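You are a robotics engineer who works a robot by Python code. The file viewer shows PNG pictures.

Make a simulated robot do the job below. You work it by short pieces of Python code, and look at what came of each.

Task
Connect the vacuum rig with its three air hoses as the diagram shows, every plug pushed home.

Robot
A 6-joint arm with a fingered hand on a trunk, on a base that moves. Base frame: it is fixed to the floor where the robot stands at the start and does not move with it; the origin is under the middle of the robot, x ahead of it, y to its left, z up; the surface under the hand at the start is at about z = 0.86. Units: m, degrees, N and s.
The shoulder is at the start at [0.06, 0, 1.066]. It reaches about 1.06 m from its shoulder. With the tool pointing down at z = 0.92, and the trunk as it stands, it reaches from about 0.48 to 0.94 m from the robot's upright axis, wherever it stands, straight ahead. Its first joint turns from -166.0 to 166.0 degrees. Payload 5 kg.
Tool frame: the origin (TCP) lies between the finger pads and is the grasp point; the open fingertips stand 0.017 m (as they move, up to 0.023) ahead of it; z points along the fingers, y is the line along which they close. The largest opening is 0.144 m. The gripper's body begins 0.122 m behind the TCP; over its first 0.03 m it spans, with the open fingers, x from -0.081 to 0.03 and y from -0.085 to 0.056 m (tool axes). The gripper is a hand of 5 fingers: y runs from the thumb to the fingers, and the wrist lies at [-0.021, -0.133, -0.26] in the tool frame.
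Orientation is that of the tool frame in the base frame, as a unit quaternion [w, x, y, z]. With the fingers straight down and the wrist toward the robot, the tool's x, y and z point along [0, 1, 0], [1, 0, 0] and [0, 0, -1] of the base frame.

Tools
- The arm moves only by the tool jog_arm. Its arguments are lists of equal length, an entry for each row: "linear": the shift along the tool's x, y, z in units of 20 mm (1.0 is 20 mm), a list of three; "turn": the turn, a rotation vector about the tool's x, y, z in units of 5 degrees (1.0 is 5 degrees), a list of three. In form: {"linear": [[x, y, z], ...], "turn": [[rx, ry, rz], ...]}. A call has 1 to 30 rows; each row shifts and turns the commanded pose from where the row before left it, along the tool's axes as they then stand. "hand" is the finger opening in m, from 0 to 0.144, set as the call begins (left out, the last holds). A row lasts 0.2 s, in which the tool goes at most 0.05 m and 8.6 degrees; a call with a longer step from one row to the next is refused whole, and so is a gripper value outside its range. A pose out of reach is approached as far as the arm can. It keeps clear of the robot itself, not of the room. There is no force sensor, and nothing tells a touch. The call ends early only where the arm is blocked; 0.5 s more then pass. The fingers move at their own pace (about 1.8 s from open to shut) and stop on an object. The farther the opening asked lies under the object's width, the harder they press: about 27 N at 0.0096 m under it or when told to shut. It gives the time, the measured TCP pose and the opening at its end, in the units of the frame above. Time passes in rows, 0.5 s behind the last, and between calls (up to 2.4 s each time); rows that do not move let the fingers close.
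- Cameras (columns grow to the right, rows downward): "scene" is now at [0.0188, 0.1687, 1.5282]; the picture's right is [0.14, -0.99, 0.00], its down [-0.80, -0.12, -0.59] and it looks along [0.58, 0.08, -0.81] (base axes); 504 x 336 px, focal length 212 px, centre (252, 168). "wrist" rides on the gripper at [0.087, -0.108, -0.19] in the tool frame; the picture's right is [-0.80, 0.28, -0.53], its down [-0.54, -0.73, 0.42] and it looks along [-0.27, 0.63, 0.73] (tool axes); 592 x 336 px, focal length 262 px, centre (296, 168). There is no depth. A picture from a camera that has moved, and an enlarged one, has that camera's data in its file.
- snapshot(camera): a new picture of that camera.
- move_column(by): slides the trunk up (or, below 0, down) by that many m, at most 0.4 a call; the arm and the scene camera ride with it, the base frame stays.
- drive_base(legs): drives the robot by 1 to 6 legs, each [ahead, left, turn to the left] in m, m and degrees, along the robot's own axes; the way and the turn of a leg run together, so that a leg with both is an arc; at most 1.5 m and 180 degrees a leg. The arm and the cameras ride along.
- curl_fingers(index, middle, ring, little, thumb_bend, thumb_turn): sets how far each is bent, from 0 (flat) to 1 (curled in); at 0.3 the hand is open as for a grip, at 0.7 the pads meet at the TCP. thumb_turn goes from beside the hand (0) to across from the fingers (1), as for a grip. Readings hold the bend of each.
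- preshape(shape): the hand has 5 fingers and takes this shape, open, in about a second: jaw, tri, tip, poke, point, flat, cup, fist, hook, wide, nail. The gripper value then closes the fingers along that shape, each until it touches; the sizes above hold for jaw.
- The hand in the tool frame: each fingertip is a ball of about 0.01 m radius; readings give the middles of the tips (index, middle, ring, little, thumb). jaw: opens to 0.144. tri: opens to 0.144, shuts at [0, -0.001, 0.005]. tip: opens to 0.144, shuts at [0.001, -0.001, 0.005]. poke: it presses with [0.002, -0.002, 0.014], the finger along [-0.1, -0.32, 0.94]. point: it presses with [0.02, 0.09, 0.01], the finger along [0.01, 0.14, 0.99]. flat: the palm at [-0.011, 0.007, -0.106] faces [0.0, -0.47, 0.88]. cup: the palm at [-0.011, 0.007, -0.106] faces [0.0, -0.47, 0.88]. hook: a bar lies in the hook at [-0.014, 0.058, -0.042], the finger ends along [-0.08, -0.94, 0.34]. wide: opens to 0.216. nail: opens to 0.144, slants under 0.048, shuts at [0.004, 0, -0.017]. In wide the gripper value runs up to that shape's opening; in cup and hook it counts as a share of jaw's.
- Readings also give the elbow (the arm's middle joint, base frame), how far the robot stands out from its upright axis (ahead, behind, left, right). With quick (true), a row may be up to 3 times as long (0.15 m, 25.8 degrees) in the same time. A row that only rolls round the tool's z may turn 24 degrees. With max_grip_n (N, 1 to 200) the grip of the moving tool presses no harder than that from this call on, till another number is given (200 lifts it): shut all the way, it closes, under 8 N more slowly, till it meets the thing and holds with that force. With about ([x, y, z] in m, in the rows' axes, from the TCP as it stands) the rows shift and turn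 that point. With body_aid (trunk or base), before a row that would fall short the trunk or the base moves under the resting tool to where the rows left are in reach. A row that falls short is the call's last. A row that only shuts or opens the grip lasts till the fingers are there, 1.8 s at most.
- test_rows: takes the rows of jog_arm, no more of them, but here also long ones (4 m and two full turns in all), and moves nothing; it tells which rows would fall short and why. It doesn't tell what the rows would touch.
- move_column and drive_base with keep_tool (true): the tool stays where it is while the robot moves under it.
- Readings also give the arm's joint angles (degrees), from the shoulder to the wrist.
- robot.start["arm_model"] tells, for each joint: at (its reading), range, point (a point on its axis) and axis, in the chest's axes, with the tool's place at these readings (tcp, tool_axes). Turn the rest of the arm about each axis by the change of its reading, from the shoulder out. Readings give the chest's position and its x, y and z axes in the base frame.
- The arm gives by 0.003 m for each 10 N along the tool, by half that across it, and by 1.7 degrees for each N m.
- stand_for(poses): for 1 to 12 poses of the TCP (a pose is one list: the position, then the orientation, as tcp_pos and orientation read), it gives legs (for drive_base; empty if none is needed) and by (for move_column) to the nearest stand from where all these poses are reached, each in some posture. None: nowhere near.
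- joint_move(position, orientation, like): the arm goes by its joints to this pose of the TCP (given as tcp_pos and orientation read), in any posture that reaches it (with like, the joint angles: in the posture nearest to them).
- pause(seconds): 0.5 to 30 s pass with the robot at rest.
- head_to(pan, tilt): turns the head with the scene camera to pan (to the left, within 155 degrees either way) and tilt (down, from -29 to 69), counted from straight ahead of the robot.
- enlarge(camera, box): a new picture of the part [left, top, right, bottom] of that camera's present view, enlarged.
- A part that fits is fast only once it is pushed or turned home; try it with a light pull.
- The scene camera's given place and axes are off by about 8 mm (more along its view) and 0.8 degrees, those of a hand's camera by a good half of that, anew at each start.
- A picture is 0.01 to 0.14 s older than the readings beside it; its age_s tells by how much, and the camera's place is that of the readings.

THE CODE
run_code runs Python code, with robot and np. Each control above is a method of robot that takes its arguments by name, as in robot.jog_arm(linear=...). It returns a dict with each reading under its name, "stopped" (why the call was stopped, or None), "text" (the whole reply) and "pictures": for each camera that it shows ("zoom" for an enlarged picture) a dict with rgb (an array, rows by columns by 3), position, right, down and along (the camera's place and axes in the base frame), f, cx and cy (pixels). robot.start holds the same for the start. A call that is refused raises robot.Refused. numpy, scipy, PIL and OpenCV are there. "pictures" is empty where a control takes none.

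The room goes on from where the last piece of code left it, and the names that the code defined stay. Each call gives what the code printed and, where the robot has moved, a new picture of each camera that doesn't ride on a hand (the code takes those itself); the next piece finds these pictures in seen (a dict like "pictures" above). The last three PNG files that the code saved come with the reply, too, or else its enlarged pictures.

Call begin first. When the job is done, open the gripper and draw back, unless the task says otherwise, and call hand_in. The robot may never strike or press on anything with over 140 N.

Request:
begin()

```text
The code runs in /workdir/runs/start0.
t: 0.0
tcp_pos: [0.4601, 0.2806, 1.1574]
orientation: [0.0, 0.708, 0.707, 0.0]
gripper_width: 0.1438
shape: jaw
bend: [0.3, 0.3, 0.3, 0.3, 0.3, 0.97]
fingertips: [[0.0095, 0.0812, 0.0047], [-0.0159, 0.0824, 0.0064], [-0.0393, 0.083, -0.0005], [-0.0617, 0.0798, -0.0253], [0.0, -0.0828, 0.0029]]
joint angles: [-44.3, -12.9, 0.0, 108.6, -48.4, 69.9, 34.4]
elbow: [0.0344, -0.0295, 1.4195]
trunk travel left (down, up): [-0.475, 0.115]
robot x, y, heading: [-0.003, 0.0013, -0.2]
stands out: [0.567, 0.319, 0.386, 0.319]
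chest position: [0.0007, 0.0009, 1.0648]
chest axes: [[1.0, 0.0, -0.0003], [0.0, 1.0, -0.001], [0.0003, 0.001, 1.0]]
head pan, tilt: [8.3, 54.2]
at 0 s; pictures: scene
```

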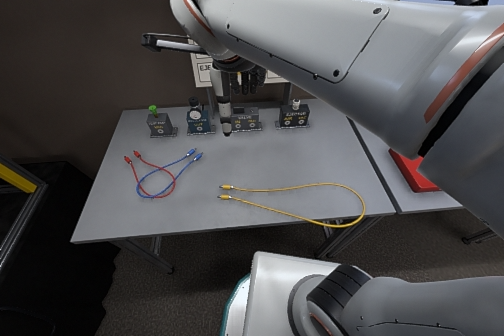

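```python
from PIL import Image
import json
print({k:v for k,v in robot.start.items() if k not in ('pictures','text')})
def save(p,name,s=1):
    im=Image.fromarray(p['rgb'])
    if s!=1: im=im.resize((int(im.width*s),int(im.height*s)),Image.LANCZOS)
    im.save(name)
r=robot.snapshot(camera='wrist'); save(r['pictures']['wrist'],'w.png',2)
print({k:v for k,v in r['pictures']['wrist'].items() if k!='rgb'})
r=robot.enlarge(camera='scene',box=[130,40,330,173]); save(r['pictures']['zoom'],'z1.png')
print(r['pictures']['zoom']['rgb'].shape)
r=robot.enlarge(camera='scene',box=[100,130,250,230]); save(r['pictures']['zoom'],'z2.png')
```

```text
{'stopped': None, 't': 0.0, 'tcp_pos': [0.4601, 0.2806, 1.1574], 'orientation': [0.0, 0.708, 0.707, 0.0], 'gripper_width': 0.1438, 'shape': 'jaw', 'bend': [0.3, 0.3, 0.3, 0.3, 0.3, 0.97], 'fingertips': [[0.0095, 0.0812, 0.0047], [-0.0159, 0.0824, 0.0064], [-0.0393, 0.083, -0.0005], [-0.0617, 0.0798, -0.0253], [0.0, -0.0828, 0.0029]], 'joint angles': [-44.3, -12.9, 0.0, 108.6, -48.4, 69.9, 34.4], 'elbow': [0.0344, -0.0295, 1.4195], 'trunk travel left (down, up)': [-0.475, 0.115], 'robot x, y, heading': [-0.003, 0.0013, -0.2], 'stands out': [0.567, 0.319, 0.386, 0.319], 'chest position': [0.0007, 0.0009, 1.0648], 'chest axes': [[1.0, 0.0, -0.0003], [0.0, 1.0, -0.001], [0.0003, 0.001, 1.0]], 'head pan, tilt': [8.3, 54.2], 'arm_model': {'at': [-44.26, -12.95, 0.0, 108.59, -48.4, 69.91, 34.41], 'range': [[-164.0, 164.0], [-84.0, 118.0], [0.0, 0.0], [2.0, 147.0], [-164.0, 164.0], [-164.0, 164.0], [-172.0, 172.0]], 'point': [[0.0597, -0.0009, -0.1714], [0.0597, -0.001, 0.0003], [0.0426, -0.0177, 0.1037], [0.0302, -0.03, 0.3537], [0.1265, 0.0638, 0.3799], [0.3253, 0.2576, 0.3527], [0.3674, 0.2577, 0.2968]], 'axis': [[0.0003, 0.001, -1.0], [-0.6979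, 0.7161, 0.0005], [0.0, 0.0, 0.0], [-0.6979, 0.7161, 0.0005], [0.7127, 0.6947, -0.0974], [-0.0902, 0.7154, -0.6929], [0.6017, 0.0015, -0.7987]], 'slides': [False, False, False, False, False, False, False], 'tcp': [0.4586, 0.2793, 0.0925], 'tool_axes': [[-0.0004, 1.0, 0.0015], [1.0, 0.0004, -0.0001], [-0.0001, 0.0015, -1.0]]}}
{'position': array([0.3523, 0.3687, 1.3475]), 'right': array([ 0.2841, -0.7966,  0.5336]), 'down': array([-0.725 , -0.5427, -0.4241]), 'along': array([ 0.6273, -0.2664, -0.7318]), 'f': 262.5, 'cx': 296.0, 'cy': 168.0, 'age_s': 0.112}
(336, 504, 3)
at 0 s; pictures: w.png, z1.png, z2.png
```

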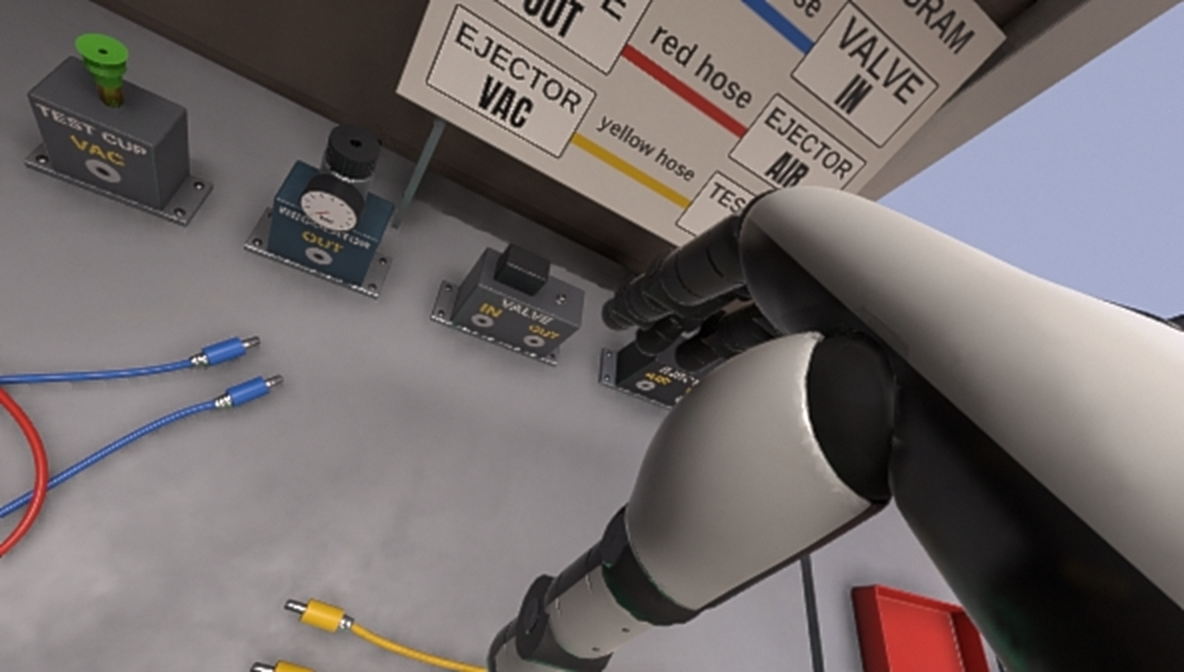

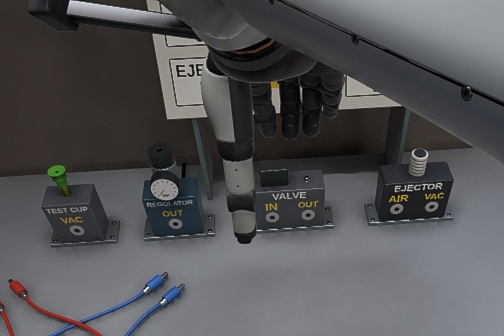

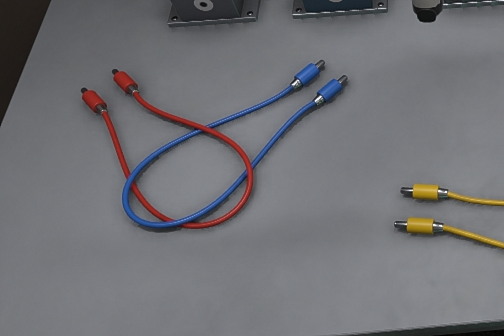

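```python
from scipy.spatial.transform import Rotation as Rot
import cv2
np.set_printoptions(precision=4,suppress=True)
def q2R(q): return Rot.from_quat([q[1],q[2],q[3],q[0]]).as_matrix()
def R2q(R):
    x=Rot.from_matrix(R).as_quat(); return [float(x[3]),float(x[0]),float(x[1]),float(x[2])]
def ray(p,u,v):
    d=np.array(p['along'])+np.array(p['right'])*(u-p['cx'])/p['f']+np.array(p['down'])*(v-p['cy'])/p['f']
    return np.array(p['position']),d/np.linalg.norm(d)
def onz(p,u,v,z):
    o,d=ray(p,u,v); return o+d*(z-o[2])/d[2]
def proj(p,X):
    d=np.array(X)-np.array(p['position']); z=d@np.array(p['along'])
    return np.array([p['cx']+p['f']*(d@np.array(p['right']))/z,p['cy']+p['f']*(d@np.array(p['down']))/z])
def tri(obs):
    A=np.zeros((3,3));b=np.zeros(3)
    for p,u,v in obs:
        o,d=ray(p,u,v);M=np.eye(3)-np.outer(d,d);A+=M;b+=M@o
    X=np.linalg.solve(A,b)
    return X,[proj(p,X)-np.array([u,v]) for p,u,v in obs]
def zoom(cam,box,name=None,s=1):
    p=robot.enlarge(camera=cam,box=[int(b) for b in box])['pictures']['zoom']
    if name: save(p,name,s)
    return p
def snap(cam,name=None,s=1):
    p=robot.snapshot(camera=cam)['pictures'][cam]
    if name: save(p,name,s)
    return p
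S0=snap('scene'); W0=snap('wrist')
a=zoom('scene',[120,140,210,200],'z1.png',2)
b=zoom('scene',[135,90,225,150],'z2.png',2)
c=zoom('scene',[225,85,315,145],'z3.png',2)
for k in (a,b,c): print({kk:v for kk,v in k.items() if kk!='rgb'})
for uv in [(71,241),(123,110),(396,212),(335,100),(192,152),(199,156),(137,154),(127,159),(227,187),(224,197)]:
    print(uv,onz(S0,*uv,0.86))
```

```text
{'position': array([0.0188, 0.1687, 1.5282]), 'right': array([ 0.1435, -0.9896,  0.0009]), 'down': array([-0.8024, -0.1169, -0.5852]), 'along': array([ 0.5793,  0.0833, -0.8109]), 'f': 1188.3, 'cx': 739.2, 'cy': 156.8, 'age_s': 0.11}
{'position': array([0.0188, 0.1687, 1.5282]), 'right': array([ 0.1435, -0.9896,  0.0009]), 'down': array([-0.8024, -0.1169, -0.5852]), 'along': array([ 0.5793,  0.0833, -0.8109]), 'f': 1188.3, 'cx': 655.2, 'cy': 436.8, 'age_s': 0.11}
{'position': array([0.0188, 0.1687, 1.5282]), 'right': array([ 0.1435, -0.9896,  0.0009]), 'down': array([-0.8024, -0.1169, -0.5852]), 'along': array([ 0.5793,  0.0833, -0.8109]), 'f': 1188.3, 'cx': 151.2, 'cy': 464.8, 'age_s': 0.11}
(71, 241) [0.1381 0.7539 0.86  ]
(123, 110) [0.7484 0.9039 0.86  ]
(396, 212) [ 0.3848 -0.2706  0.86  ]
(335, 100) [ 0.9761 -0.1169  0.86  ]
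(192, 152) [0.5408 0.4927 0.86  ]
(199, 156) [0.5245 0.4582 0.86  ]
(137, 154) [0.4982 0.7111 0.86  ]
(127, 159) [0.468  0.7389 0.86  ]
(227, 187) [0.3984 0.3153 0.86  ]
(224, 197) [0.3568 0.3171 0.86  ]
at 0 s; pictures: z1.png, z2.png, z3.png
```

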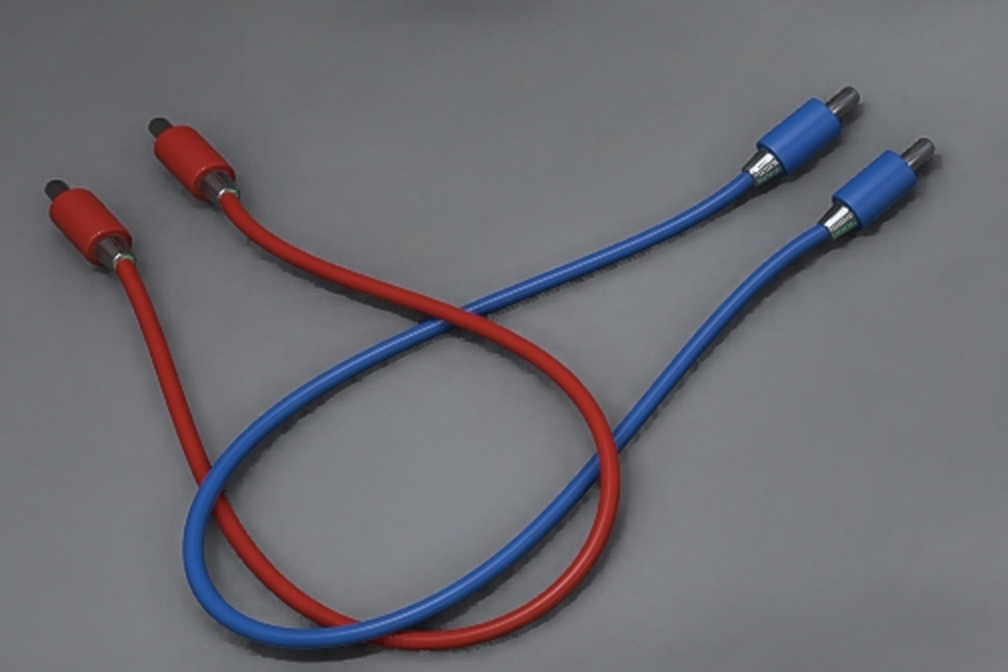

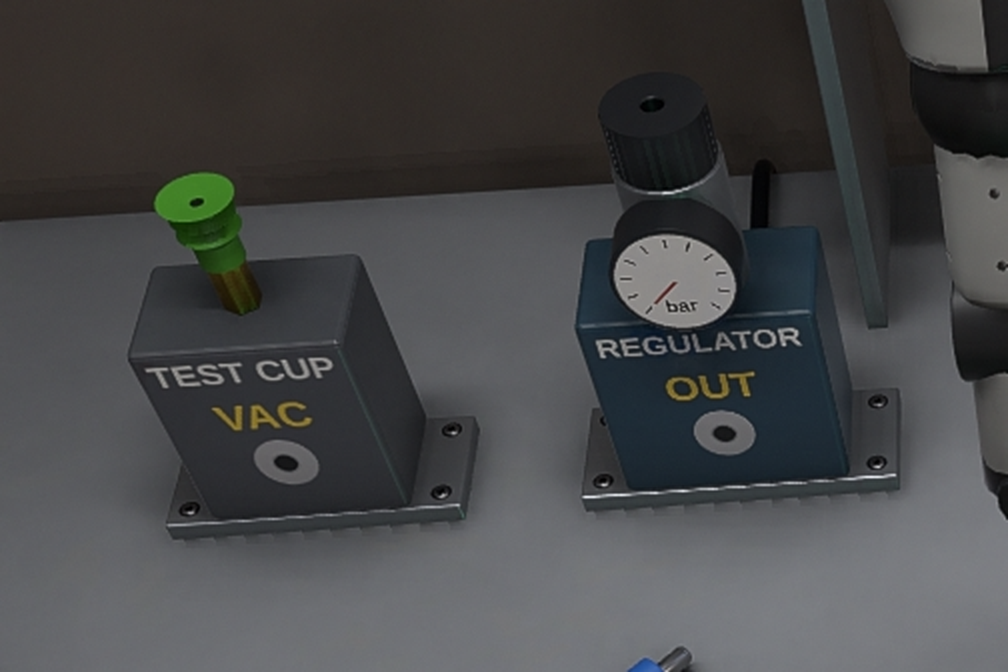

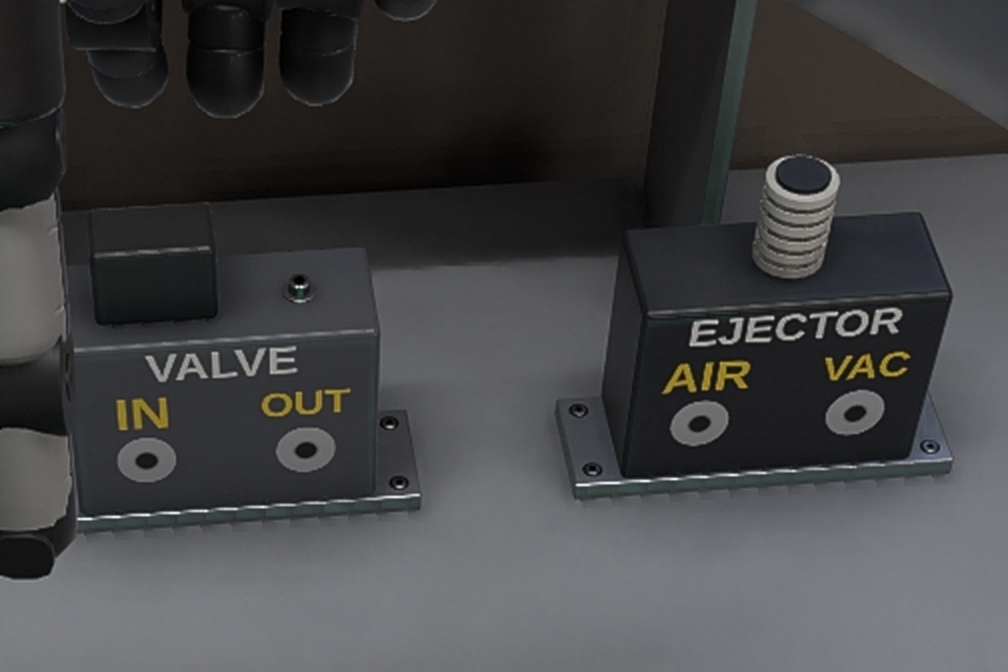

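```python
SZ1,SZ2,SZ3=a,b,c
wa=zoom('wrist',[0,0,210,160],'z1.png',2)
wb=zoom('wrist',[190,0,520,215],'z2.png',2)
wc=zoom('wrist',[0,150,200,336],'z3.png',2)
for k in (wa,wb,wc): print(k['rgb'].shape,{kk:v for kk,v in k.items() if kk!='rgb'})
```

```text
(336, 592, 3) {'position': array([0.3523, 0.3687, 1.3475]), 'right': array([ 0.2841, -0.7966,  0.5336]), 'down': array([-0.725 , -0.5427, -0.4241]), 'along': array([ 0.6273, -0.2664, -0.7318]), 'f': 551.2, 'cx': 621.6, 'cy': 352.8, 'age_s': 0.112}
(336, 592, 3) {'position': array([0.3523, 0.3687, 1.3475]), 'right': array([ 0.2841, -0.7966,  0.5336]), 'down': array([-0.725 , -0.5427, -0.4241]), 'along': array([ 0.6273, -0.2664, -0.7318]), 'f': 410.2, 'cx': 203.8, 'cy': 262.5, 'age_s': 0.112}
(336, 592, 3) {'position': array([0.3523, 0.3687, 1.3475]), 'right': array([ 0.2841, -0.7966,  0.5336]), 'down': array([-0.725 , -0.5427, -0.4241]), 'along': array([ 0.6273, -0.2664, -0.7318]), 'f': 474.2, 'cx': 534.7, 'cy': 32.5, 'age_s': 0.112}
at 0 s; pictures: z1.png, z2.png, z3.png
```

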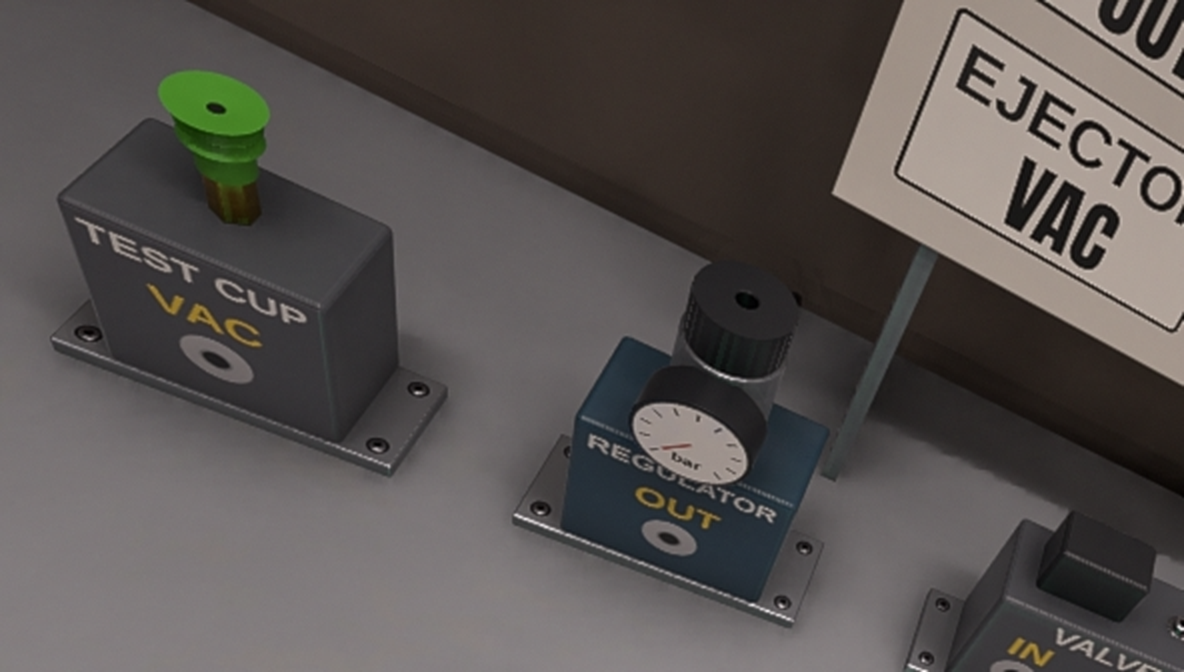

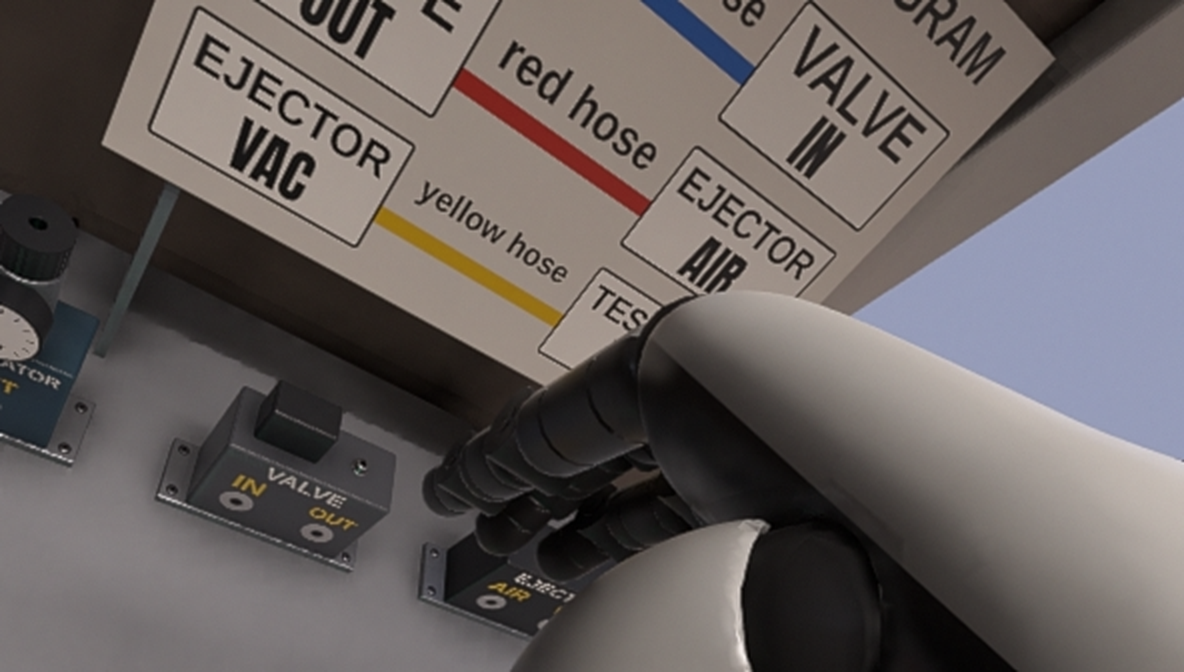

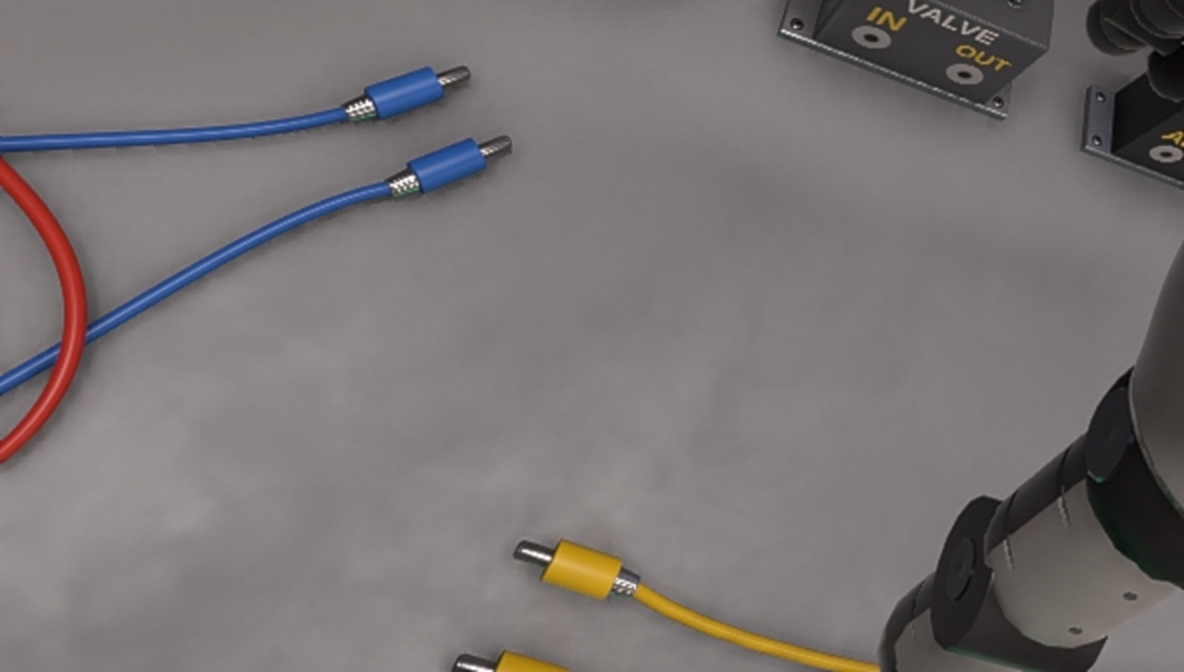

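```python
def T(*obs):
    X,e=tri([(p,u/2,v/2) for p,u,v in obs]); return X,np.round(np.array(e).ravel(),1)
print('cup port',T((SZ2,286,462),(wa,216,358)))
print('reg port',T((SZ2,724,433),(wa,669,538)))
print('valve in',T((SZ3,146,460),(wb,236,501)))
print('valve out',T((SZ3,305,450),(wb,317,533)))
print('ej air',T((SZ3,699,423),(wb,491,602)))
print('cup top FL',T((SZ2,131,356),(wa,60,198)))
print('cup top FR',T((SZ2,338,343),(wa,323,305)))
print('cup top BR',T((SZ2,358,256),(wa,390,229)))
print('cup green',T((SZ2,196,202),(wa,216,108)))
print('reg knob',T((SZ2,651,104),(wa,747,300)))
print('reg gauge',T((SZ2,676,282),(wa,691,444)))
print('reg topFR',T((SZ2,815,312),(wa,793,505)))
print('reg plate FR bottom',T((SZ2,899,490),(wa,793,627)))
print('cup plate FR bottom',T((SZ2,464,520),(wa,391,475)))
print('post foot',T((SZ2,878,327),(wa,829,480)))
print('B1 tip',T((SZ1,853,94),(wc,469,72)),'B1 rear',T((SZ1,752,181),(wc,345,112)))
print('B2 tip',T((SZ1,928,146),(wc,510,143)),'B2 rear',T((SZ1,827,232),(wc,390,188)))
zz=zoom('scene',[130,40,330,173])
print('board BL',tri([(zz,167,119),(wa,833/2,192/2)]))
```

```text
cup port (array([0.5852, 0.6249, 0.9157]), array([ 1.6,  0.1, -1.9, -0.8]))
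reg port (array([0.6222, 0.4737, 0.9156]), array([-0.9,  0.4,  1. ,  0.1]))
valve in (array([0.6662, 0.3228, 0.9077]), array([-2.1,  2.2,  1.6, -0.5]))
valve out (array([0.6824, 0.2649, 0.9053]), array([-2. ,  2.6,  1.6, -0.7]))
ej air (array([0.7224, 0.1181, 0.9008]), array([-2.3,  3.8,  1.8, -1. ]))
cup top FL (array([0.5756, 0.656 , 0.9701]), array([ 2.8,  0.7, -3.6, -2.2]))
cup top FR (array([0.594 , 0.5902, 0.9689]), array([ 1.7,  0. , -1.9, -0.8]))
cup top BR (array([0.6306, 0.5954, 0.976 ]), array([ 1.1,  0. , -1.3, -0.5]))
cup green (array([0.601 , 0.6242, 1.0188]), array([ 3. ,  0.7, -3.6, -2.5]))
reg knob (array([0.6341, 0.4747, 1.0486]), array([-1.7,  1.2,  2.1,  0. ]))
reg gauge (array([0.6093, 0.47  , 0.997 ]), array([-1.3,  0.7,  1.5,  0.1]))
reg topFR (array([0.6378, 0.4367, 0.9627]), array([-2.7,  1.8,  3. , -0.2]))
reg plate FR bottom (array([0.6424, 0.4185, 0.8744]), array([-0.6,  0.4,  0.6, -0. ]))
cup plate FR bottom (array([0.6015, 0.5757, 0.8769]), array([ 0.9, -0.1, -1. , -0.2]))
post foot (array([0.7223, 0.447 , 0.8816]), array([-1.6,  1.2,  1.6, -0.2]))
B1 tip (array([0.5433, 0.4702, 0.8836]), array([ 0.6, -0.2, -0.6,  0. ])) B1 rear (array([0.5039, 0.4965, 0.8774]), array([ 0.2, -0.1, -0.2,  0. ]))
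B2 tip (array([0.5239, 0.4371, 0.8832]), array([ 0.4, -0.2, -0.4,  0.1])) B2 rear (array([0.4842, 0.4625, 0.8797]), array([ 0.3, -0.1, -0.3,  0. ]))
board BL (array([0.695 , 0.4798, 1.0574]), [array([-0.9156,  1.042 ]), array([ 2.793 , -0.6224])])
at 0 s; pictures: 013_zoom.png
```

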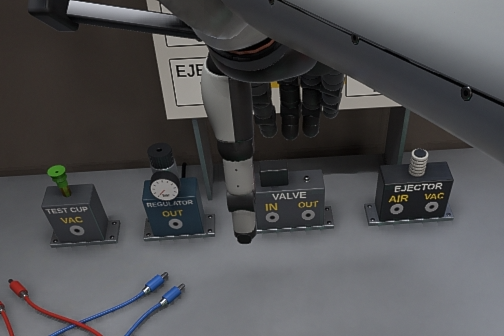

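```python
ST={'r':robot.start}
def upd(r):
    ST['r']=r
    if r.get('stopped'): print('STOPPED:',r['stopped'])
    return r
def pose():
    r=ST['r']; return np.array(r['tcp_pos'],float),q2R(r['orientation'])
def rows_to(p0,R0,p1,R1,step=0.03,ang=6.0,nmin=1):
    rv=Rot.from_matrix(R0.T@R1).as_rotvec()
    n=max(nmin,int(np.ceil(np.linalg.norm(p1-p0)/step)),int(np.ceil(np.degrees(np.linalg.norm(rv))/ang)))
    L=[];Tn=[];R=R0.copy()
    for i in range(n):
        L.append((R.T@((p1-p0)/n)/0.02).tolist()); Tn.append((np.degrees(rv/n)/5).tolist())
        R=R@Rot.from_rotvec(rv/n).as_matrix()
    return L,Tn
for sh in ['tri','tip','nail']:
    r=upd(robot.preshape(shape=sh)); print(sh,r['gripper_width'],r['bend'],r['fingertips'])
    r=upd(robot.jog_arm(linear=[[0,0,0]]*8,turn=[[0,0,0]]*8,hand=0.018)); print(sh,r['gripper_width'],r['bend'],r['fingertips'])
    zoom('wrist',[230,100,592,336],sh+'.png',1.5)
print(r['text'])
```

```text
tri 0.1421 [0.31, 0.3, 0.94, 0.92, 0.31, 0.97] [[0.0114, 0.0806, 0.0047], [-0.0131, 0.0823, 0.006], [-0.0363, -0.0098, -0.0757], [-0.0513, -0.0129, -0.0787], [0.0, -0.0828, 0.0029]]
tri 0.0177 [0.65, 0.65, 0.95, 0.96, 0.65, 1.0] [[0.0125, 0.0192, 0.0059], [-0.0126, 0.019, 0.0061], [-0.0352, -0.0103, -0.0792], [-0.0514, -0.0109, -0.0878], [-0.0002, -0.0197, 0.0036]]
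tip 0.1426 [0.3, 0.92, 0.95, 0.96, 0.31, 0.97] [[0.0014, 0.0812, 0.0044], [-0.0128, -0.0057, -0.064], [-0.0352, -0.0103, -0.0792], [-0.0514, -0.0109, -0.0878], [-0.0001, -0.0802, 0.0029]]
tip 0.0172 [0.64, 0.93, 0.95, 0.96, 0.65, 1.0] [[0.001, 0.0193, 0.0057], [-0.0124, -0.0052, -0.0672], [-0.0347, -0.0098, -0.078], [-0.052, -0.0111, -0.0864], [-0.0001, -0.0218, 0.004]]
nail 0.1377 [0.31, 0.93, 0.95, 0.96, 0.31, 0.99] [[0.0002, 0.0781, 0.0052], [-0.0124, -0.0052, -0.0672], [-0.0347, -0.0098, -0.078], [-0.052, -0.0111, -0.0864], [0.0012, -0.0804, 0.0024]]
nail 0.0178 [0.73, 0.93, 0.95, 0.96, 0.51, 1.0] [[0.0042, 0.0197, -0.0162], [-0.0118, -0.0063, -0.0669], [-0.0347, -0.0098, -0.078], [-0.0509, -0.0104, -0.0879], [0.0033, -0.02, -0.0182]]
t: 14.9
tcp_pos: [0.4586, 0.2807, 1.1577]
orientation: [0.0, 0.708, 0.707, -0.001]
gripper_width: 0.0178
shape: nail
bend: [0.73, 0.93, 0.95, 0.96, 0.51, 1.0]
fingertips: [[0.0042, 0.0197, -0.0162], [-0.0118, -0.0063, -0.0669], [-0.0347, -0.0098, -0.078], [-0.0509, -0.0104, -0.0879], [0.0033, -0.02, -0.0182]]
joint angles: [-44.2, -13.1, 0.0, 108.7, -48.4, 70.0, 34.3]
elbow: [0.0305, -0.0285, 1.4192]
joints allow a turn about the tool's z of: [90.0, -140.0]
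trunk travel left (down, up): [-0.475, 0.115]
robot x, y, heading: [-0.003, 0.0013, -0.2]
stands out: [0.538, 0.319, 0.385, 0.319]
chest position: [0.0007, 0.0009, 1.0648]
chest axes: [[1.0, 0.0, -0.0003], [0.0, 1.0, -0.001], [0.0003, 0.001, 1.0]]
head pan, tilt: [8.3, 54.2]
at 15 s; pictures: scene, tri.png, tip.png, nail.png
```

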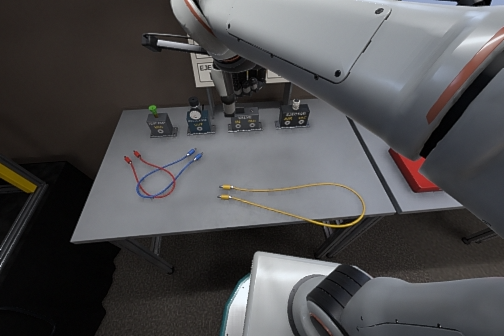

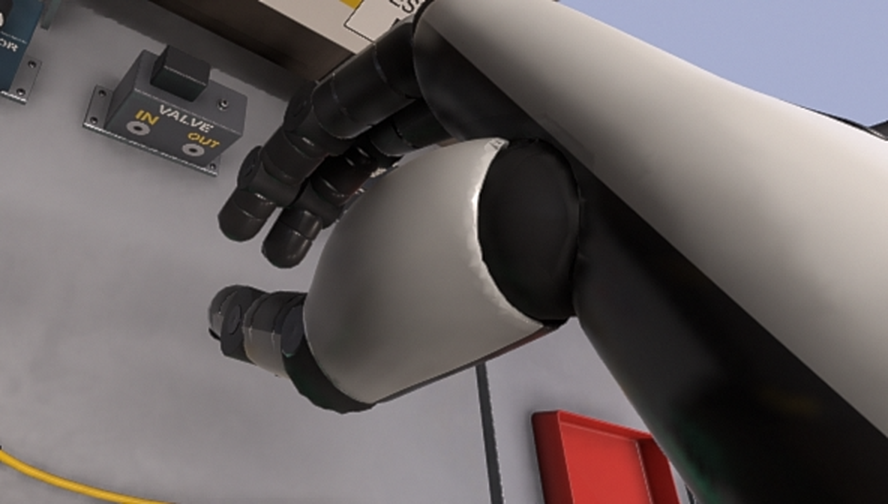

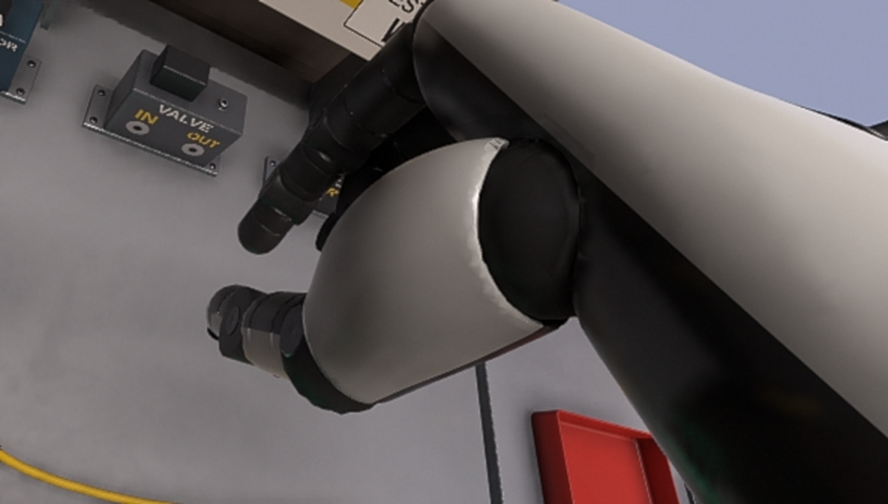

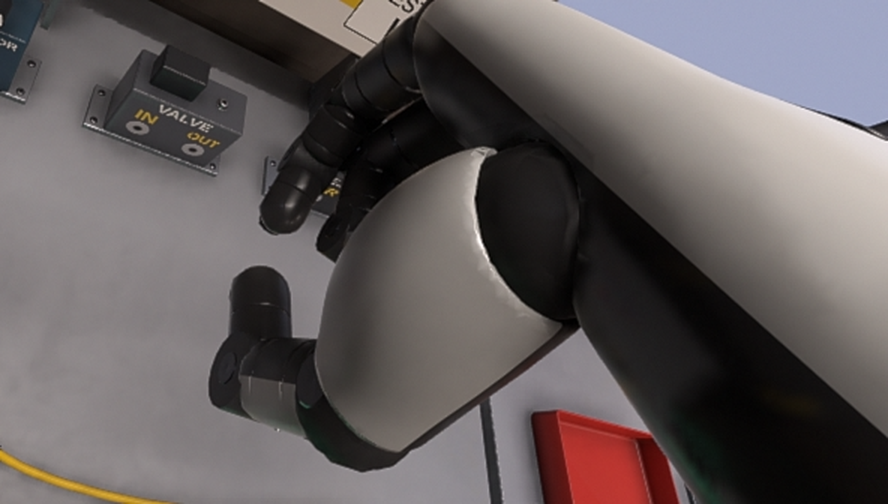

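```python
def Rg(h,al=28):
    h=np.radians(h);al=np.radians(al)
    x=np.array([np.cos(h)*np.cos(al),np.sin(h)*np.cos(al),np.sin(al)])
    z=np.array([np.cos(h)*np.sin(al),np.sin(h)*np.sin(al),-np.cos(al)])
    return np.column_stack([x,np.cross(z,x),z])
def P7(p,R): return [float(v) for v in p]+R2q(R)
r=upd(robot.preshape(shape='tip'))
cands={'B1':([0.52,0.485,0.88],-33),'B2':([0.50,0.45,0.88],-33),'R1':([0.49,0.69,0.88],45),'R2':([0.46,0.72,0.88],45),
'Y1':([0.39,0.31,0.88],95),'Y2':([0.35,0.31,0.88],100),'cup':([0.57,0.62,0.91],14),'reg':([0.605,0.47,0.91],14),'vin':([0.65,0.32,0.91],14),'vout':([0.665,0.26,0.91],14),'air':([0.705,0.115,0.91],14),'vac':([0.72,0.055,0.91],14)}
p0,R0=pose()
for k,(p,h) in cands.items():
    L,Tn=rows_to(p0,R0,np.array(p),Rg(h),step=0.1,ang=20)
    try:
        t=robot.test_rows(linear=L,turn=Tn); print(k,t['text'])
    except Exception as e: print(k,'ERR',e)
print(robot.stand_for(poses=[P7(p,Rg(h)) for p,h in cands.values()])['text'])
```

```text
B1 would fall short: row 7 (row 7: joint 5 at its end (1 is at the shoulder); short by 0.026 m and 9.0 degrees; no clear posture reaches the last pose from here; it does with the base 0.071 m ahead and 0.071 to the left; it does with the tool turned by [22.0, -14.0, 14.0] degrees about the base axes; with body_aid the robot looks for a place from which the rows are in reach)
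fingertips at the last pose, as now bent (base frame): [[0.478, 0.416, 0.877], [0.488, 0.513, 0.934], [0.469, 0.53, 0.933], [0.454, 0.541, 0.935], [0.567, 0.552, 0.878]]
B2 every row is in reach
fingertips at the last pose, as now bent (base frame): [[0.458, 0.381, 0.877], [0.468, 0.478, 0.934], [0.449, 0.495, 0.933], [0.434, 0.506, 0.934], [0.546, 0.517, 0.878]]
R1 every row is in reach
fingertips at the last pose, as now bent (base frame): [[0.548, 0.635, 0.877], [0.456, 0.665, 0.934], [0.435, 0.65, 0.933], [0.421, 0.637, 0.935], [0.433, 0.75, 0.879]]
R2 every row is in reach
fingertips at the last pose, as now bent (base frame): [[0.519, 0.664, 0.877], [0.426, 0.695, 0.934], [0.405, 0.679, 0.933], [0.391, 0.667, 0.935], [0.402, 0.78, 0.878]]
Y1 would fall short: row 3 (row 3: joint 3 at its end (1 is at the shoulder); short by 0.058 m and 6.0 degrees; the last pose is in reach with the trunk moved by -0.15 m; with body_aid the robot looks for a place from which the rows are in reach)
fingertips at the last pose, as now bent (base frame): [[0.471, 0.319, 0.877], [0.388, 0.268, 0.934], [0.387, 0.242, 0.932], [0.387, 0.223, 0.934], [0.308, 0.304, 0.877]]
Y2 would fall short: row 3 (row 3: joint 3 at its end (1 is at the shoulder); short by 0.085 m and 8.0 degrees; no clear posture reaches the last pose from here; it does with the base -0.1 m ahead and 0.0 to the left; it does with the tool turned by [-2.0, 13.0, 7.0] degrees about the base axes; with body_aid the robot looks for a place from which the rows are in reach)
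fingertips at the last pose, as now bent (base frame): [[0.43, 0.326, 0.877], [0.352, 0.268, 0.934], [0.352, 0.242, 0.932], [0.355, 0.223, 0.934], [0.269, 0.297, 0.877]]
cup would fall short: row 5 (row 5: the arm is stretched; short by 0.022 m and 4.0 degrees; no clear posture reaches the last pose from here; it does with the base 0.071 m ahead and 0.071 to the left; it does with the tool turned by [26.0, 6.0, 14.0] degrees about the base axes; with body_aid the robot looks for a place from which the rows are in reach)
fingertips at the last pose, as now bent (base frame): [[0.591, 0.542, 0.907], [0.528, 0.616, 0.964], [0.502, 0.614, 0.963], [0.483, 0.61, 0.965], [0.551, 0.701, 0.908]]
reg every row is in reach
fingertips at the last pose, as now bent (base frame): [[0.627, 0.392, 0.907], [0.563, 0.466, 0.964], [0.537, 0.464, 0.963], [0.519, 0.46, 0.964], [0.586, 0.551, 0.908]]
vin every row is in reach
fingertips at the last pose, as now bent (base frame): [[0.672, 0.243, 0.907], [0.608, 0.316, 0.964], [0.583, 0.314, 0.963], [0.564, 0.31, 0.964], [0.632, 0.402, 0.908]]
vout every row is in reach
fingertips at the last pose, as now bent (base frame): [[0.687, 0.182, 0.907], [0.623, 0.256, 0.964], [0.598, 0.254, 0.963], [0.579, 0.25, 0.964], [0.647, 0.341, 0.908]]
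air every row is in reach
fingertips at the last pose, as now bent (base frame): [[0.727, 0.037, 0.906], [0.664, 0.111, 0.964], [0.638, 0.109, 0.962], [0.619, 0.105, 0.964], [0.687, 0.196, 0.908]]
vac every row is in reach
fingertips at the last pose, as now bent (base frame): [[0.743, -0.022, 0.906], [0.679, 0.051, 0.964], [0.653, 0.049, 0.962], [0.635, 0.045, 0.964], [0.702, 0.137, 0.907]]
legs: [[-0.075, 0.3, 0.0]]
by: 0.0
at 17 s; pictures: scene
```

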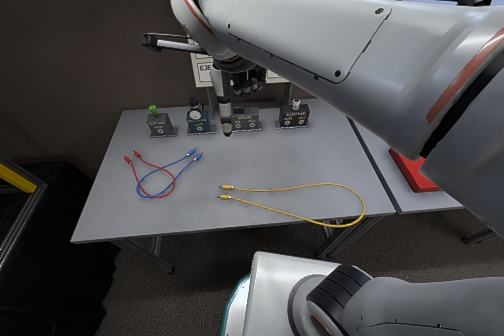

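```python
r=upd(robot.head_to(pan=70,tilt=65)); p1=snap('scene','z1.png',2)
r=upd(robot.head_to(pan=130,tilt=60)); p2=snap('scene','z2.png',2)
print(p1['position'],p2['position'])
r=upd(robot.head_to(pan=15,tilt=55))
```

```text
[-0.0373  0.2186  1.5145] [-0.1059  0.2124  1.5206]
at 25 s; pictures: scene, z1.png, z2.png
```

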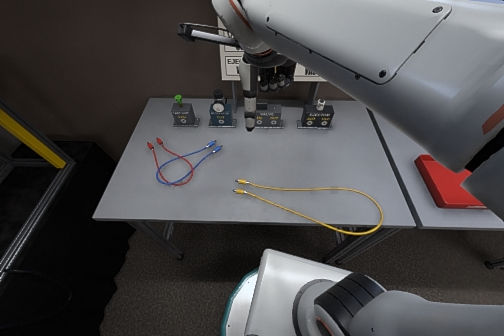

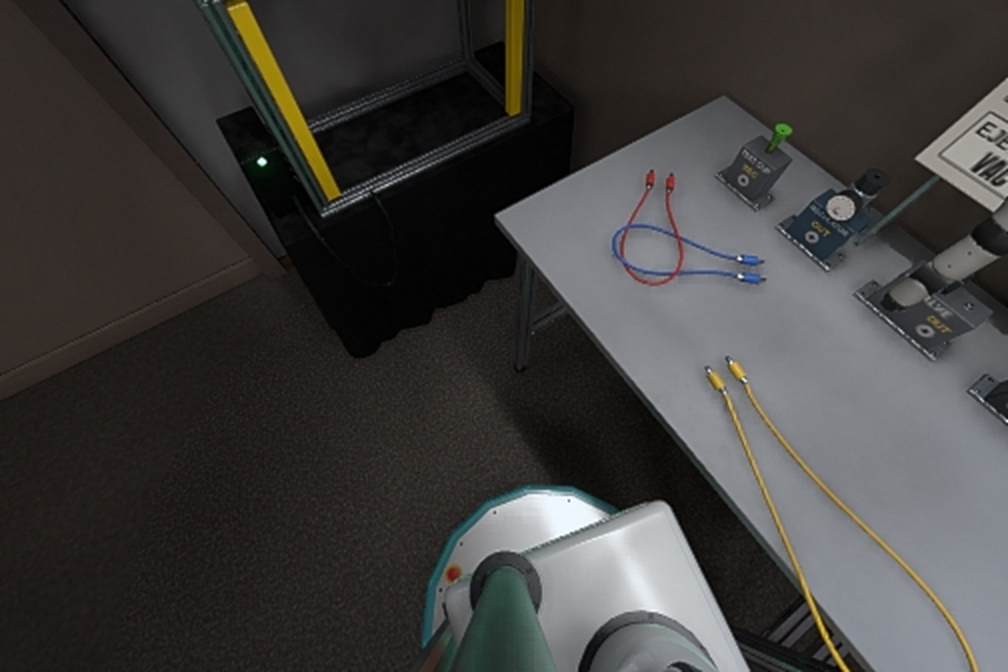

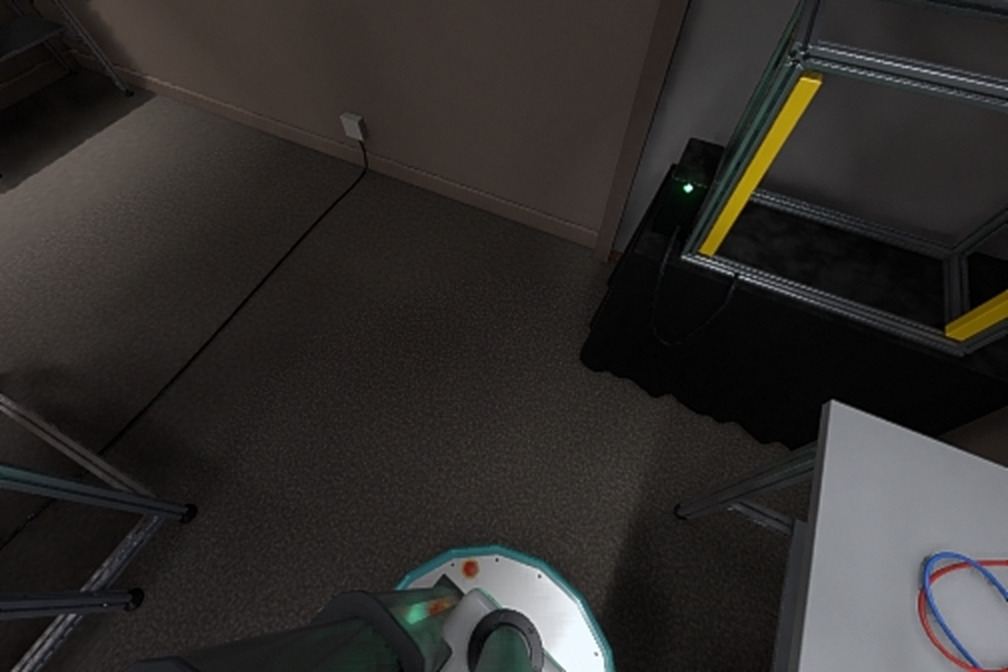

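```python
print(onz(p2,188/2,513/2,0),onz(p2,135/2,600/2,0),onz(p2,682/2,512/2,0),onz(p1,520/2,368/2,0),onz(p1,497/2,216/2,0.865), onz(p1,842/2,672/2,0.865))
print(onz(p1,667/2,503/2,0.85),onz(p1,667/2,503/2,0.9))
r=upd(robot.head_to(pan=150,tilt=45)); p3=snap('scene','z1.png',2)
r=upd(robot.head_to(pan=15,tilt=55))
```

```text
[-1.0412 -0.3154  0.    ] [-0.9358 -0.549   0.    ] [0.2189 0.7473 0.    ] [0.2148 0.7348 0.    ] [0.141  0.7496 0.865 ] [ 0.3019 -0.069   0.865 ]
[0.2003 0.1756 0.85  ] [0.1824 0.1788 0.9   ]
at 33 s; pictures: scene, z1.png
```

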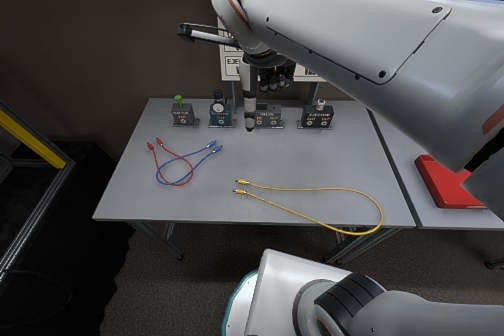

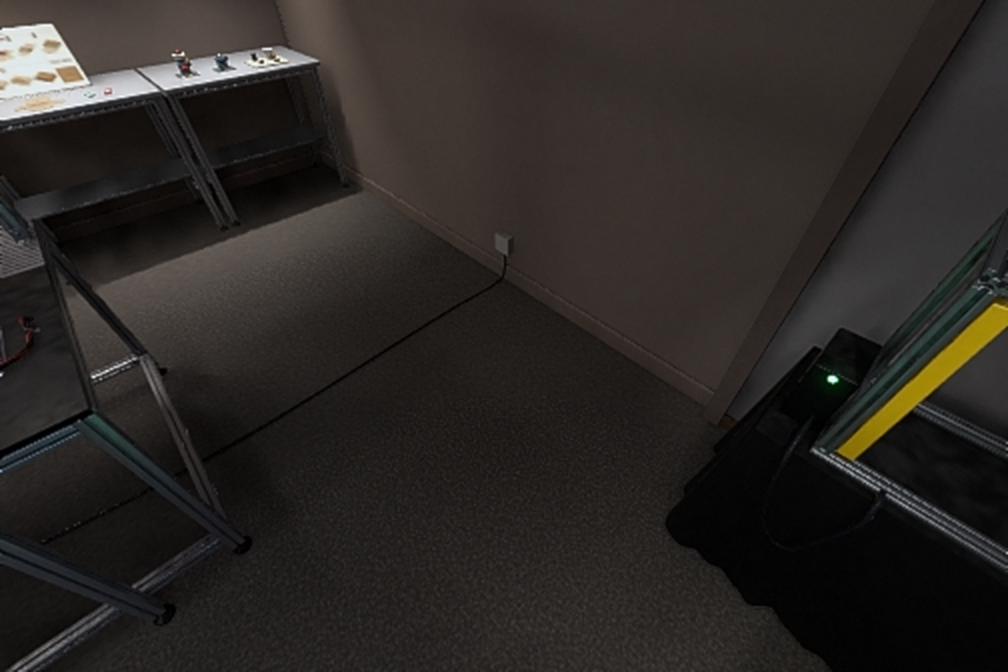

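```python
r=upd(robot.drive_base(legs=[[-0.09,0.30,0]])); print(r['text'])
r=upd(robot.head_to(pan=5,tilt=50))
snap('wrist','w.png',2)
```

```text
t: 36.8
tcp_pos: [0.3661, 0.5876, 1.1584]
orientation: [0.001, 0.705, 0.709, 0.0]
gripper_width: 0.1371
shape: tip
bend: [0.3, 0.93, 0.95, 0.96, 0.3, 0.97]
fingertips: [[0.0001, 0.081, 0.0037], [-0.0118, -0.0063, -0.0669], [-0.0347, -0.0098, -0.078], [-0.0509, -0.0104, -0.0879], [0.0005, -0.0837, 0.0022]]
joint angles: [-44.1, -13.2, 0.0, 108.7, -48.4, 70.1, 34.1]
elbow: [-0.0606, 0.2758, 1.418]
trunk travel left (down, up): [-0.475, 0.115]
robot x, y, heading: [-0.0901, 0.3078, 0.3]
stands out: [0.553, 0.319, 0.384, 0.319]
chest position: [-0.0913, 0.3064, 1.0646]
chest axes: [[1.0, 0.0055, -0.0004], [-0.0055, 1.0, -0.0004], [0.0004, 0.0004, 1.0]]
head pan, tilt: [15.1, 54.9]
at 38 s; pictures: scene, w.png
```

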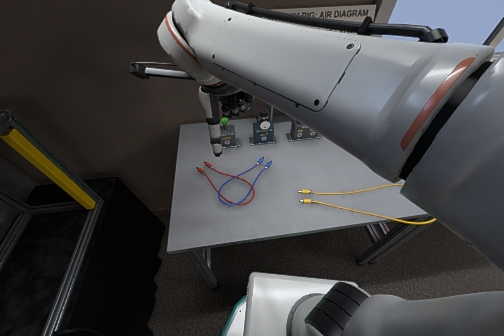

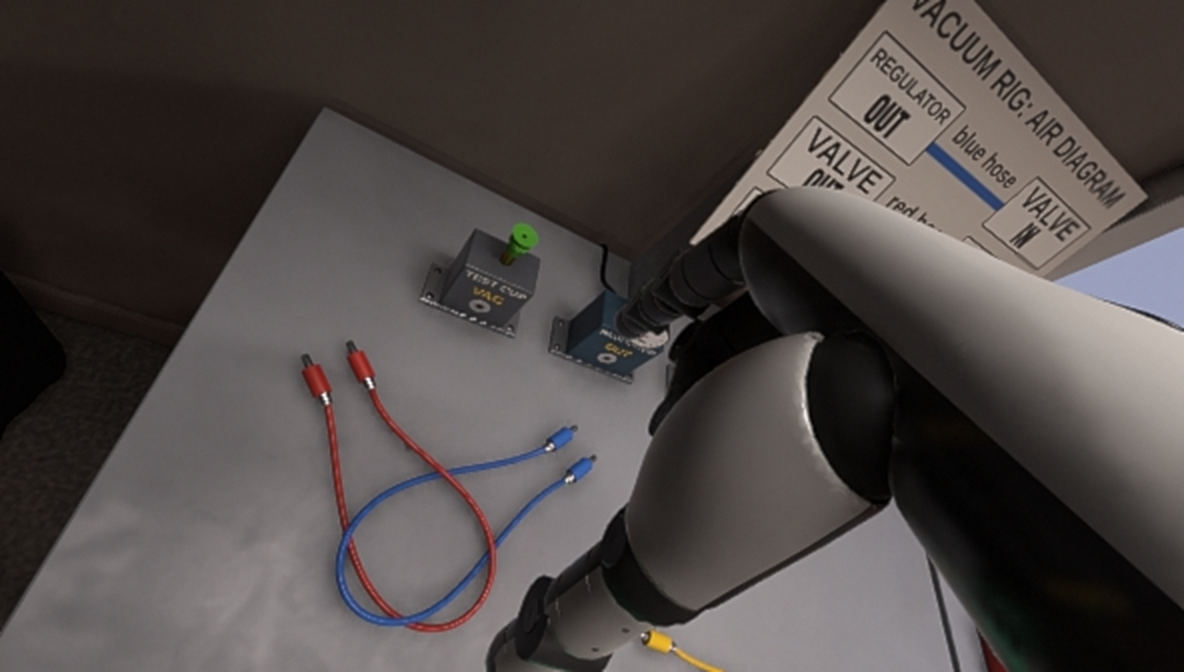

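```python
def jog(L,Tn,**kw):
    r=None
    for i in range(0,len(L),30):
        r=upd(robot.jog_arm(linear=L[i:i+30],turn=Tn[i:i+30],**kw))
        if r.get('stopped'): break
    return r
def goto(p,R,step=0.03,ang=6.0,test=True,nmin=1,**kw):
    p0,R0=pose(); L,Tn=rows_to(p0,R0,np.array(p,float),R,step,ang,nmin)
    if test:
        t=robot.test_rows(linear=L[:30],turn=Tn[:30])['text']
        if not t.startswith('every row is in reach'):
            print('NOT MOVED:',t); return None
    r=jog(L,Tn,**kw)
    p1,R1=pose(); e=np.degrees(np.linalg.norm(Rot.from_matrix(R1.T@R).as_rotvec()))
    if np.linalg.norm(p1-p)>0.003 or e>1: print('goto err',p1-p,e)
    return r
def rel(d,step=0.01,nmin=1,**kw):
    p0,R0=pose(); L,Tn=rows_to(p0,R0,p0+np.array(d,float),R0,step,6,nmin)
    return jog(L,Tn,**kw)
r=goto([0.46,0.55,1.05],Rg(14,28),hand=0.04)
print(r['text'])
snap('wrist','w.png',2)
```

```text
t: 43.4
tcp_pos: [0.4624, 0.5501, 1.0486]
orientation: [-0.029, 0.963, 0.116, 0.241]
gripper_width: 0.0399
shape: tip
bend: [0.59, 0.93, 0.95, 0.96, 0.59, 1.0]
fingertips: [[0.0003, 0.03, 0.0061], [-0.0118, -0.0063, -0.0669], [-0.0356, -0.0097, -0.0792], [-0.0518, -0.0112, -0.0875], [0.0, -0.0308, 0.0043]]
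joint angles: [-45.9, 7.1, 0.0, 108.9, -73.1, 85.9, 126.0]
elbow: [0.0253, 0.3652, 1.4099]
joints allow a turn about the tool's z of: [100.0, -90.0]
trunk travel left (down, up): [-0.475, 0.115]
robot x, y, heading: [-0.0902, 0.3079, 0.3]
stands out: [0.579, 0.319, 0.406, 0.319]
chest position: [-0.0911, 0.3068, 1.0659]
chest axes: [[1.0, 0.0055, -0.0006], [-0.0055, 1.0, -0.0013], [0.0006, 0.0013, 1.0]]
head pan, tilt: [5.1, 50.0]
at 43 s; pictures: scene, w.png
```

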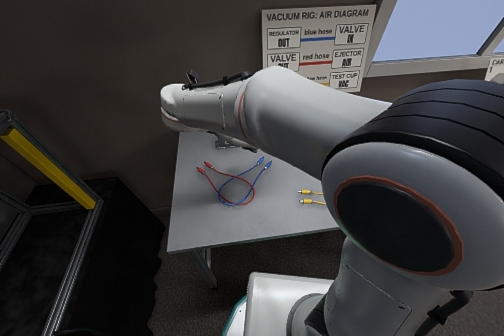

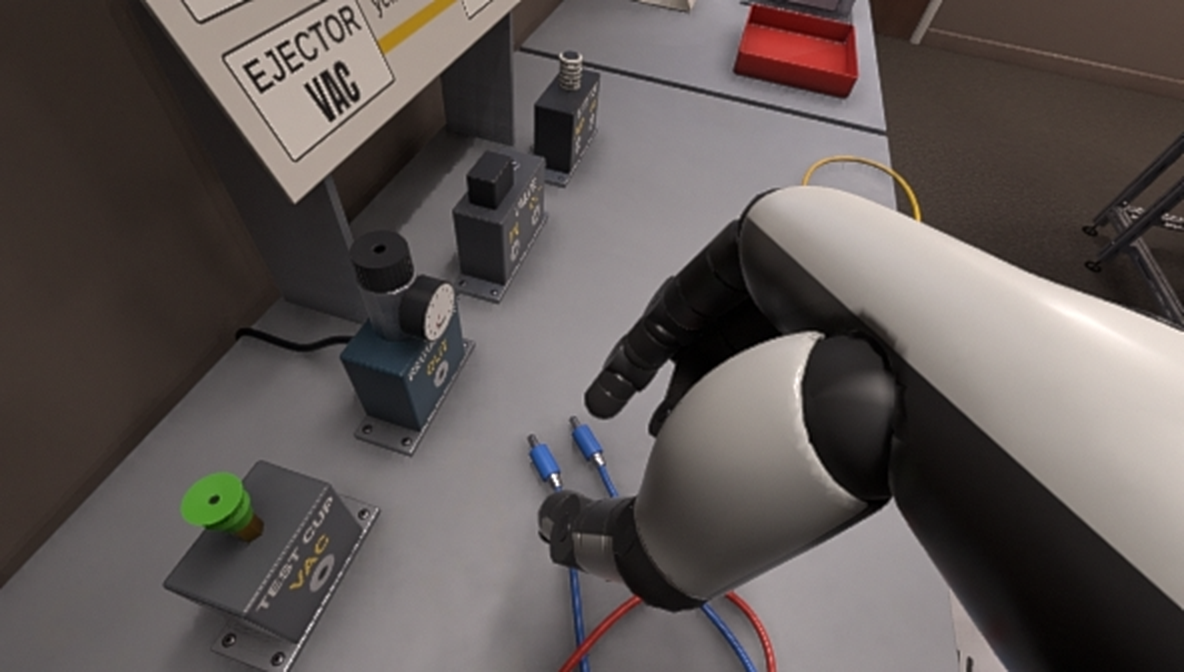

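```python
PORT={'cup':np.array([0.5852,0.6249,0.91]),'reg':np.array([0.6222,0.4737,0.91]),'vin':np.array([0.6662,0.3228,0.907]),'vout':np.array([0.6824,0.2649,0.905]),'air':np.array([0.7224,0.1181,0.901]),'vac':np.array([0.738,0.06,0.901])}
VIEWS=[]
def zoom_at(cam,full,X,w=98,name=None,s=1):
    H,W=full['rgb'].shape[:2]; h=w*H/W
    u,v=proj(full,X)
    if not(0<u<W and 0<v<H): return None
    l=int(round(min(max(u-w/2,0),W-w))); t=int(round(min(max(v-h/2,0),H-np.ceil(h))))
    return zoom(cam,[l,t,l+w,t+int(round(h))],name,s)
def take_view():
    full=snap('wrist'); p,R=pose(); zs={}
    for k,X in PORT.items():
        if (X-full['position'])@full['along']>0.05:
            z=zoom_at('wrist',full,X)
            if z is not None: zs[k]=z
    VIEWS.append({'full':full,'p':p,'R':R,'z':zs}); return VIEWS[-1]
def sheet(ims,name,cols=3,s=1):
    ims=[Image.fromarray(i) if isinstance(i,np.ndarray) else i for i in ims]
    w=max(i.width for i in ims);h=max(i.height for i in ims); rows=(len(ims)+cols-1)//cols
    S=Image.new('RGB',(w*cols,h*rows))
    for n,i in enumerate(ims): S.paste(i,((n%cols)*w,(n//cols)*h))
    if s!=1: S=S.resize((int(S.width*s),int(S.height*s)),Image.LANCZOS)
    S.save(name)
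take_view()
for p,h,al in [([0.44,0.62,1.0],40,28),([0.48,0.50,0.99],50,20),([0.50,0.42,0.98],14,35),([0.53,0.32,0.99],55,20),([0.57,0.22,0.98],20,30),([0.60,0.10,0.99],55,20),([0.55,0.2,1.04],80,10),([0.47,0.42,1.02],85,10)]:
    r=goto(p,Rg(h,al))
    if r is not None: take_view()
sheet([v['full']['rgb'] for v in VIEWS],'s.png')
```

```text
goto err [-0.0031 -0.0006 -0.0026] 0.21462861345866888
goto err [ 0.0005 -0.0024  0.0041] 0.39360707126098676
goto err [ 0.0011 -0.0004  0.0029] 0.04050123760582297
goto err [-0.0014 -0.0002  0.0032] 0.30092917319602724
at 59 s; pictures: scene, s.png
```

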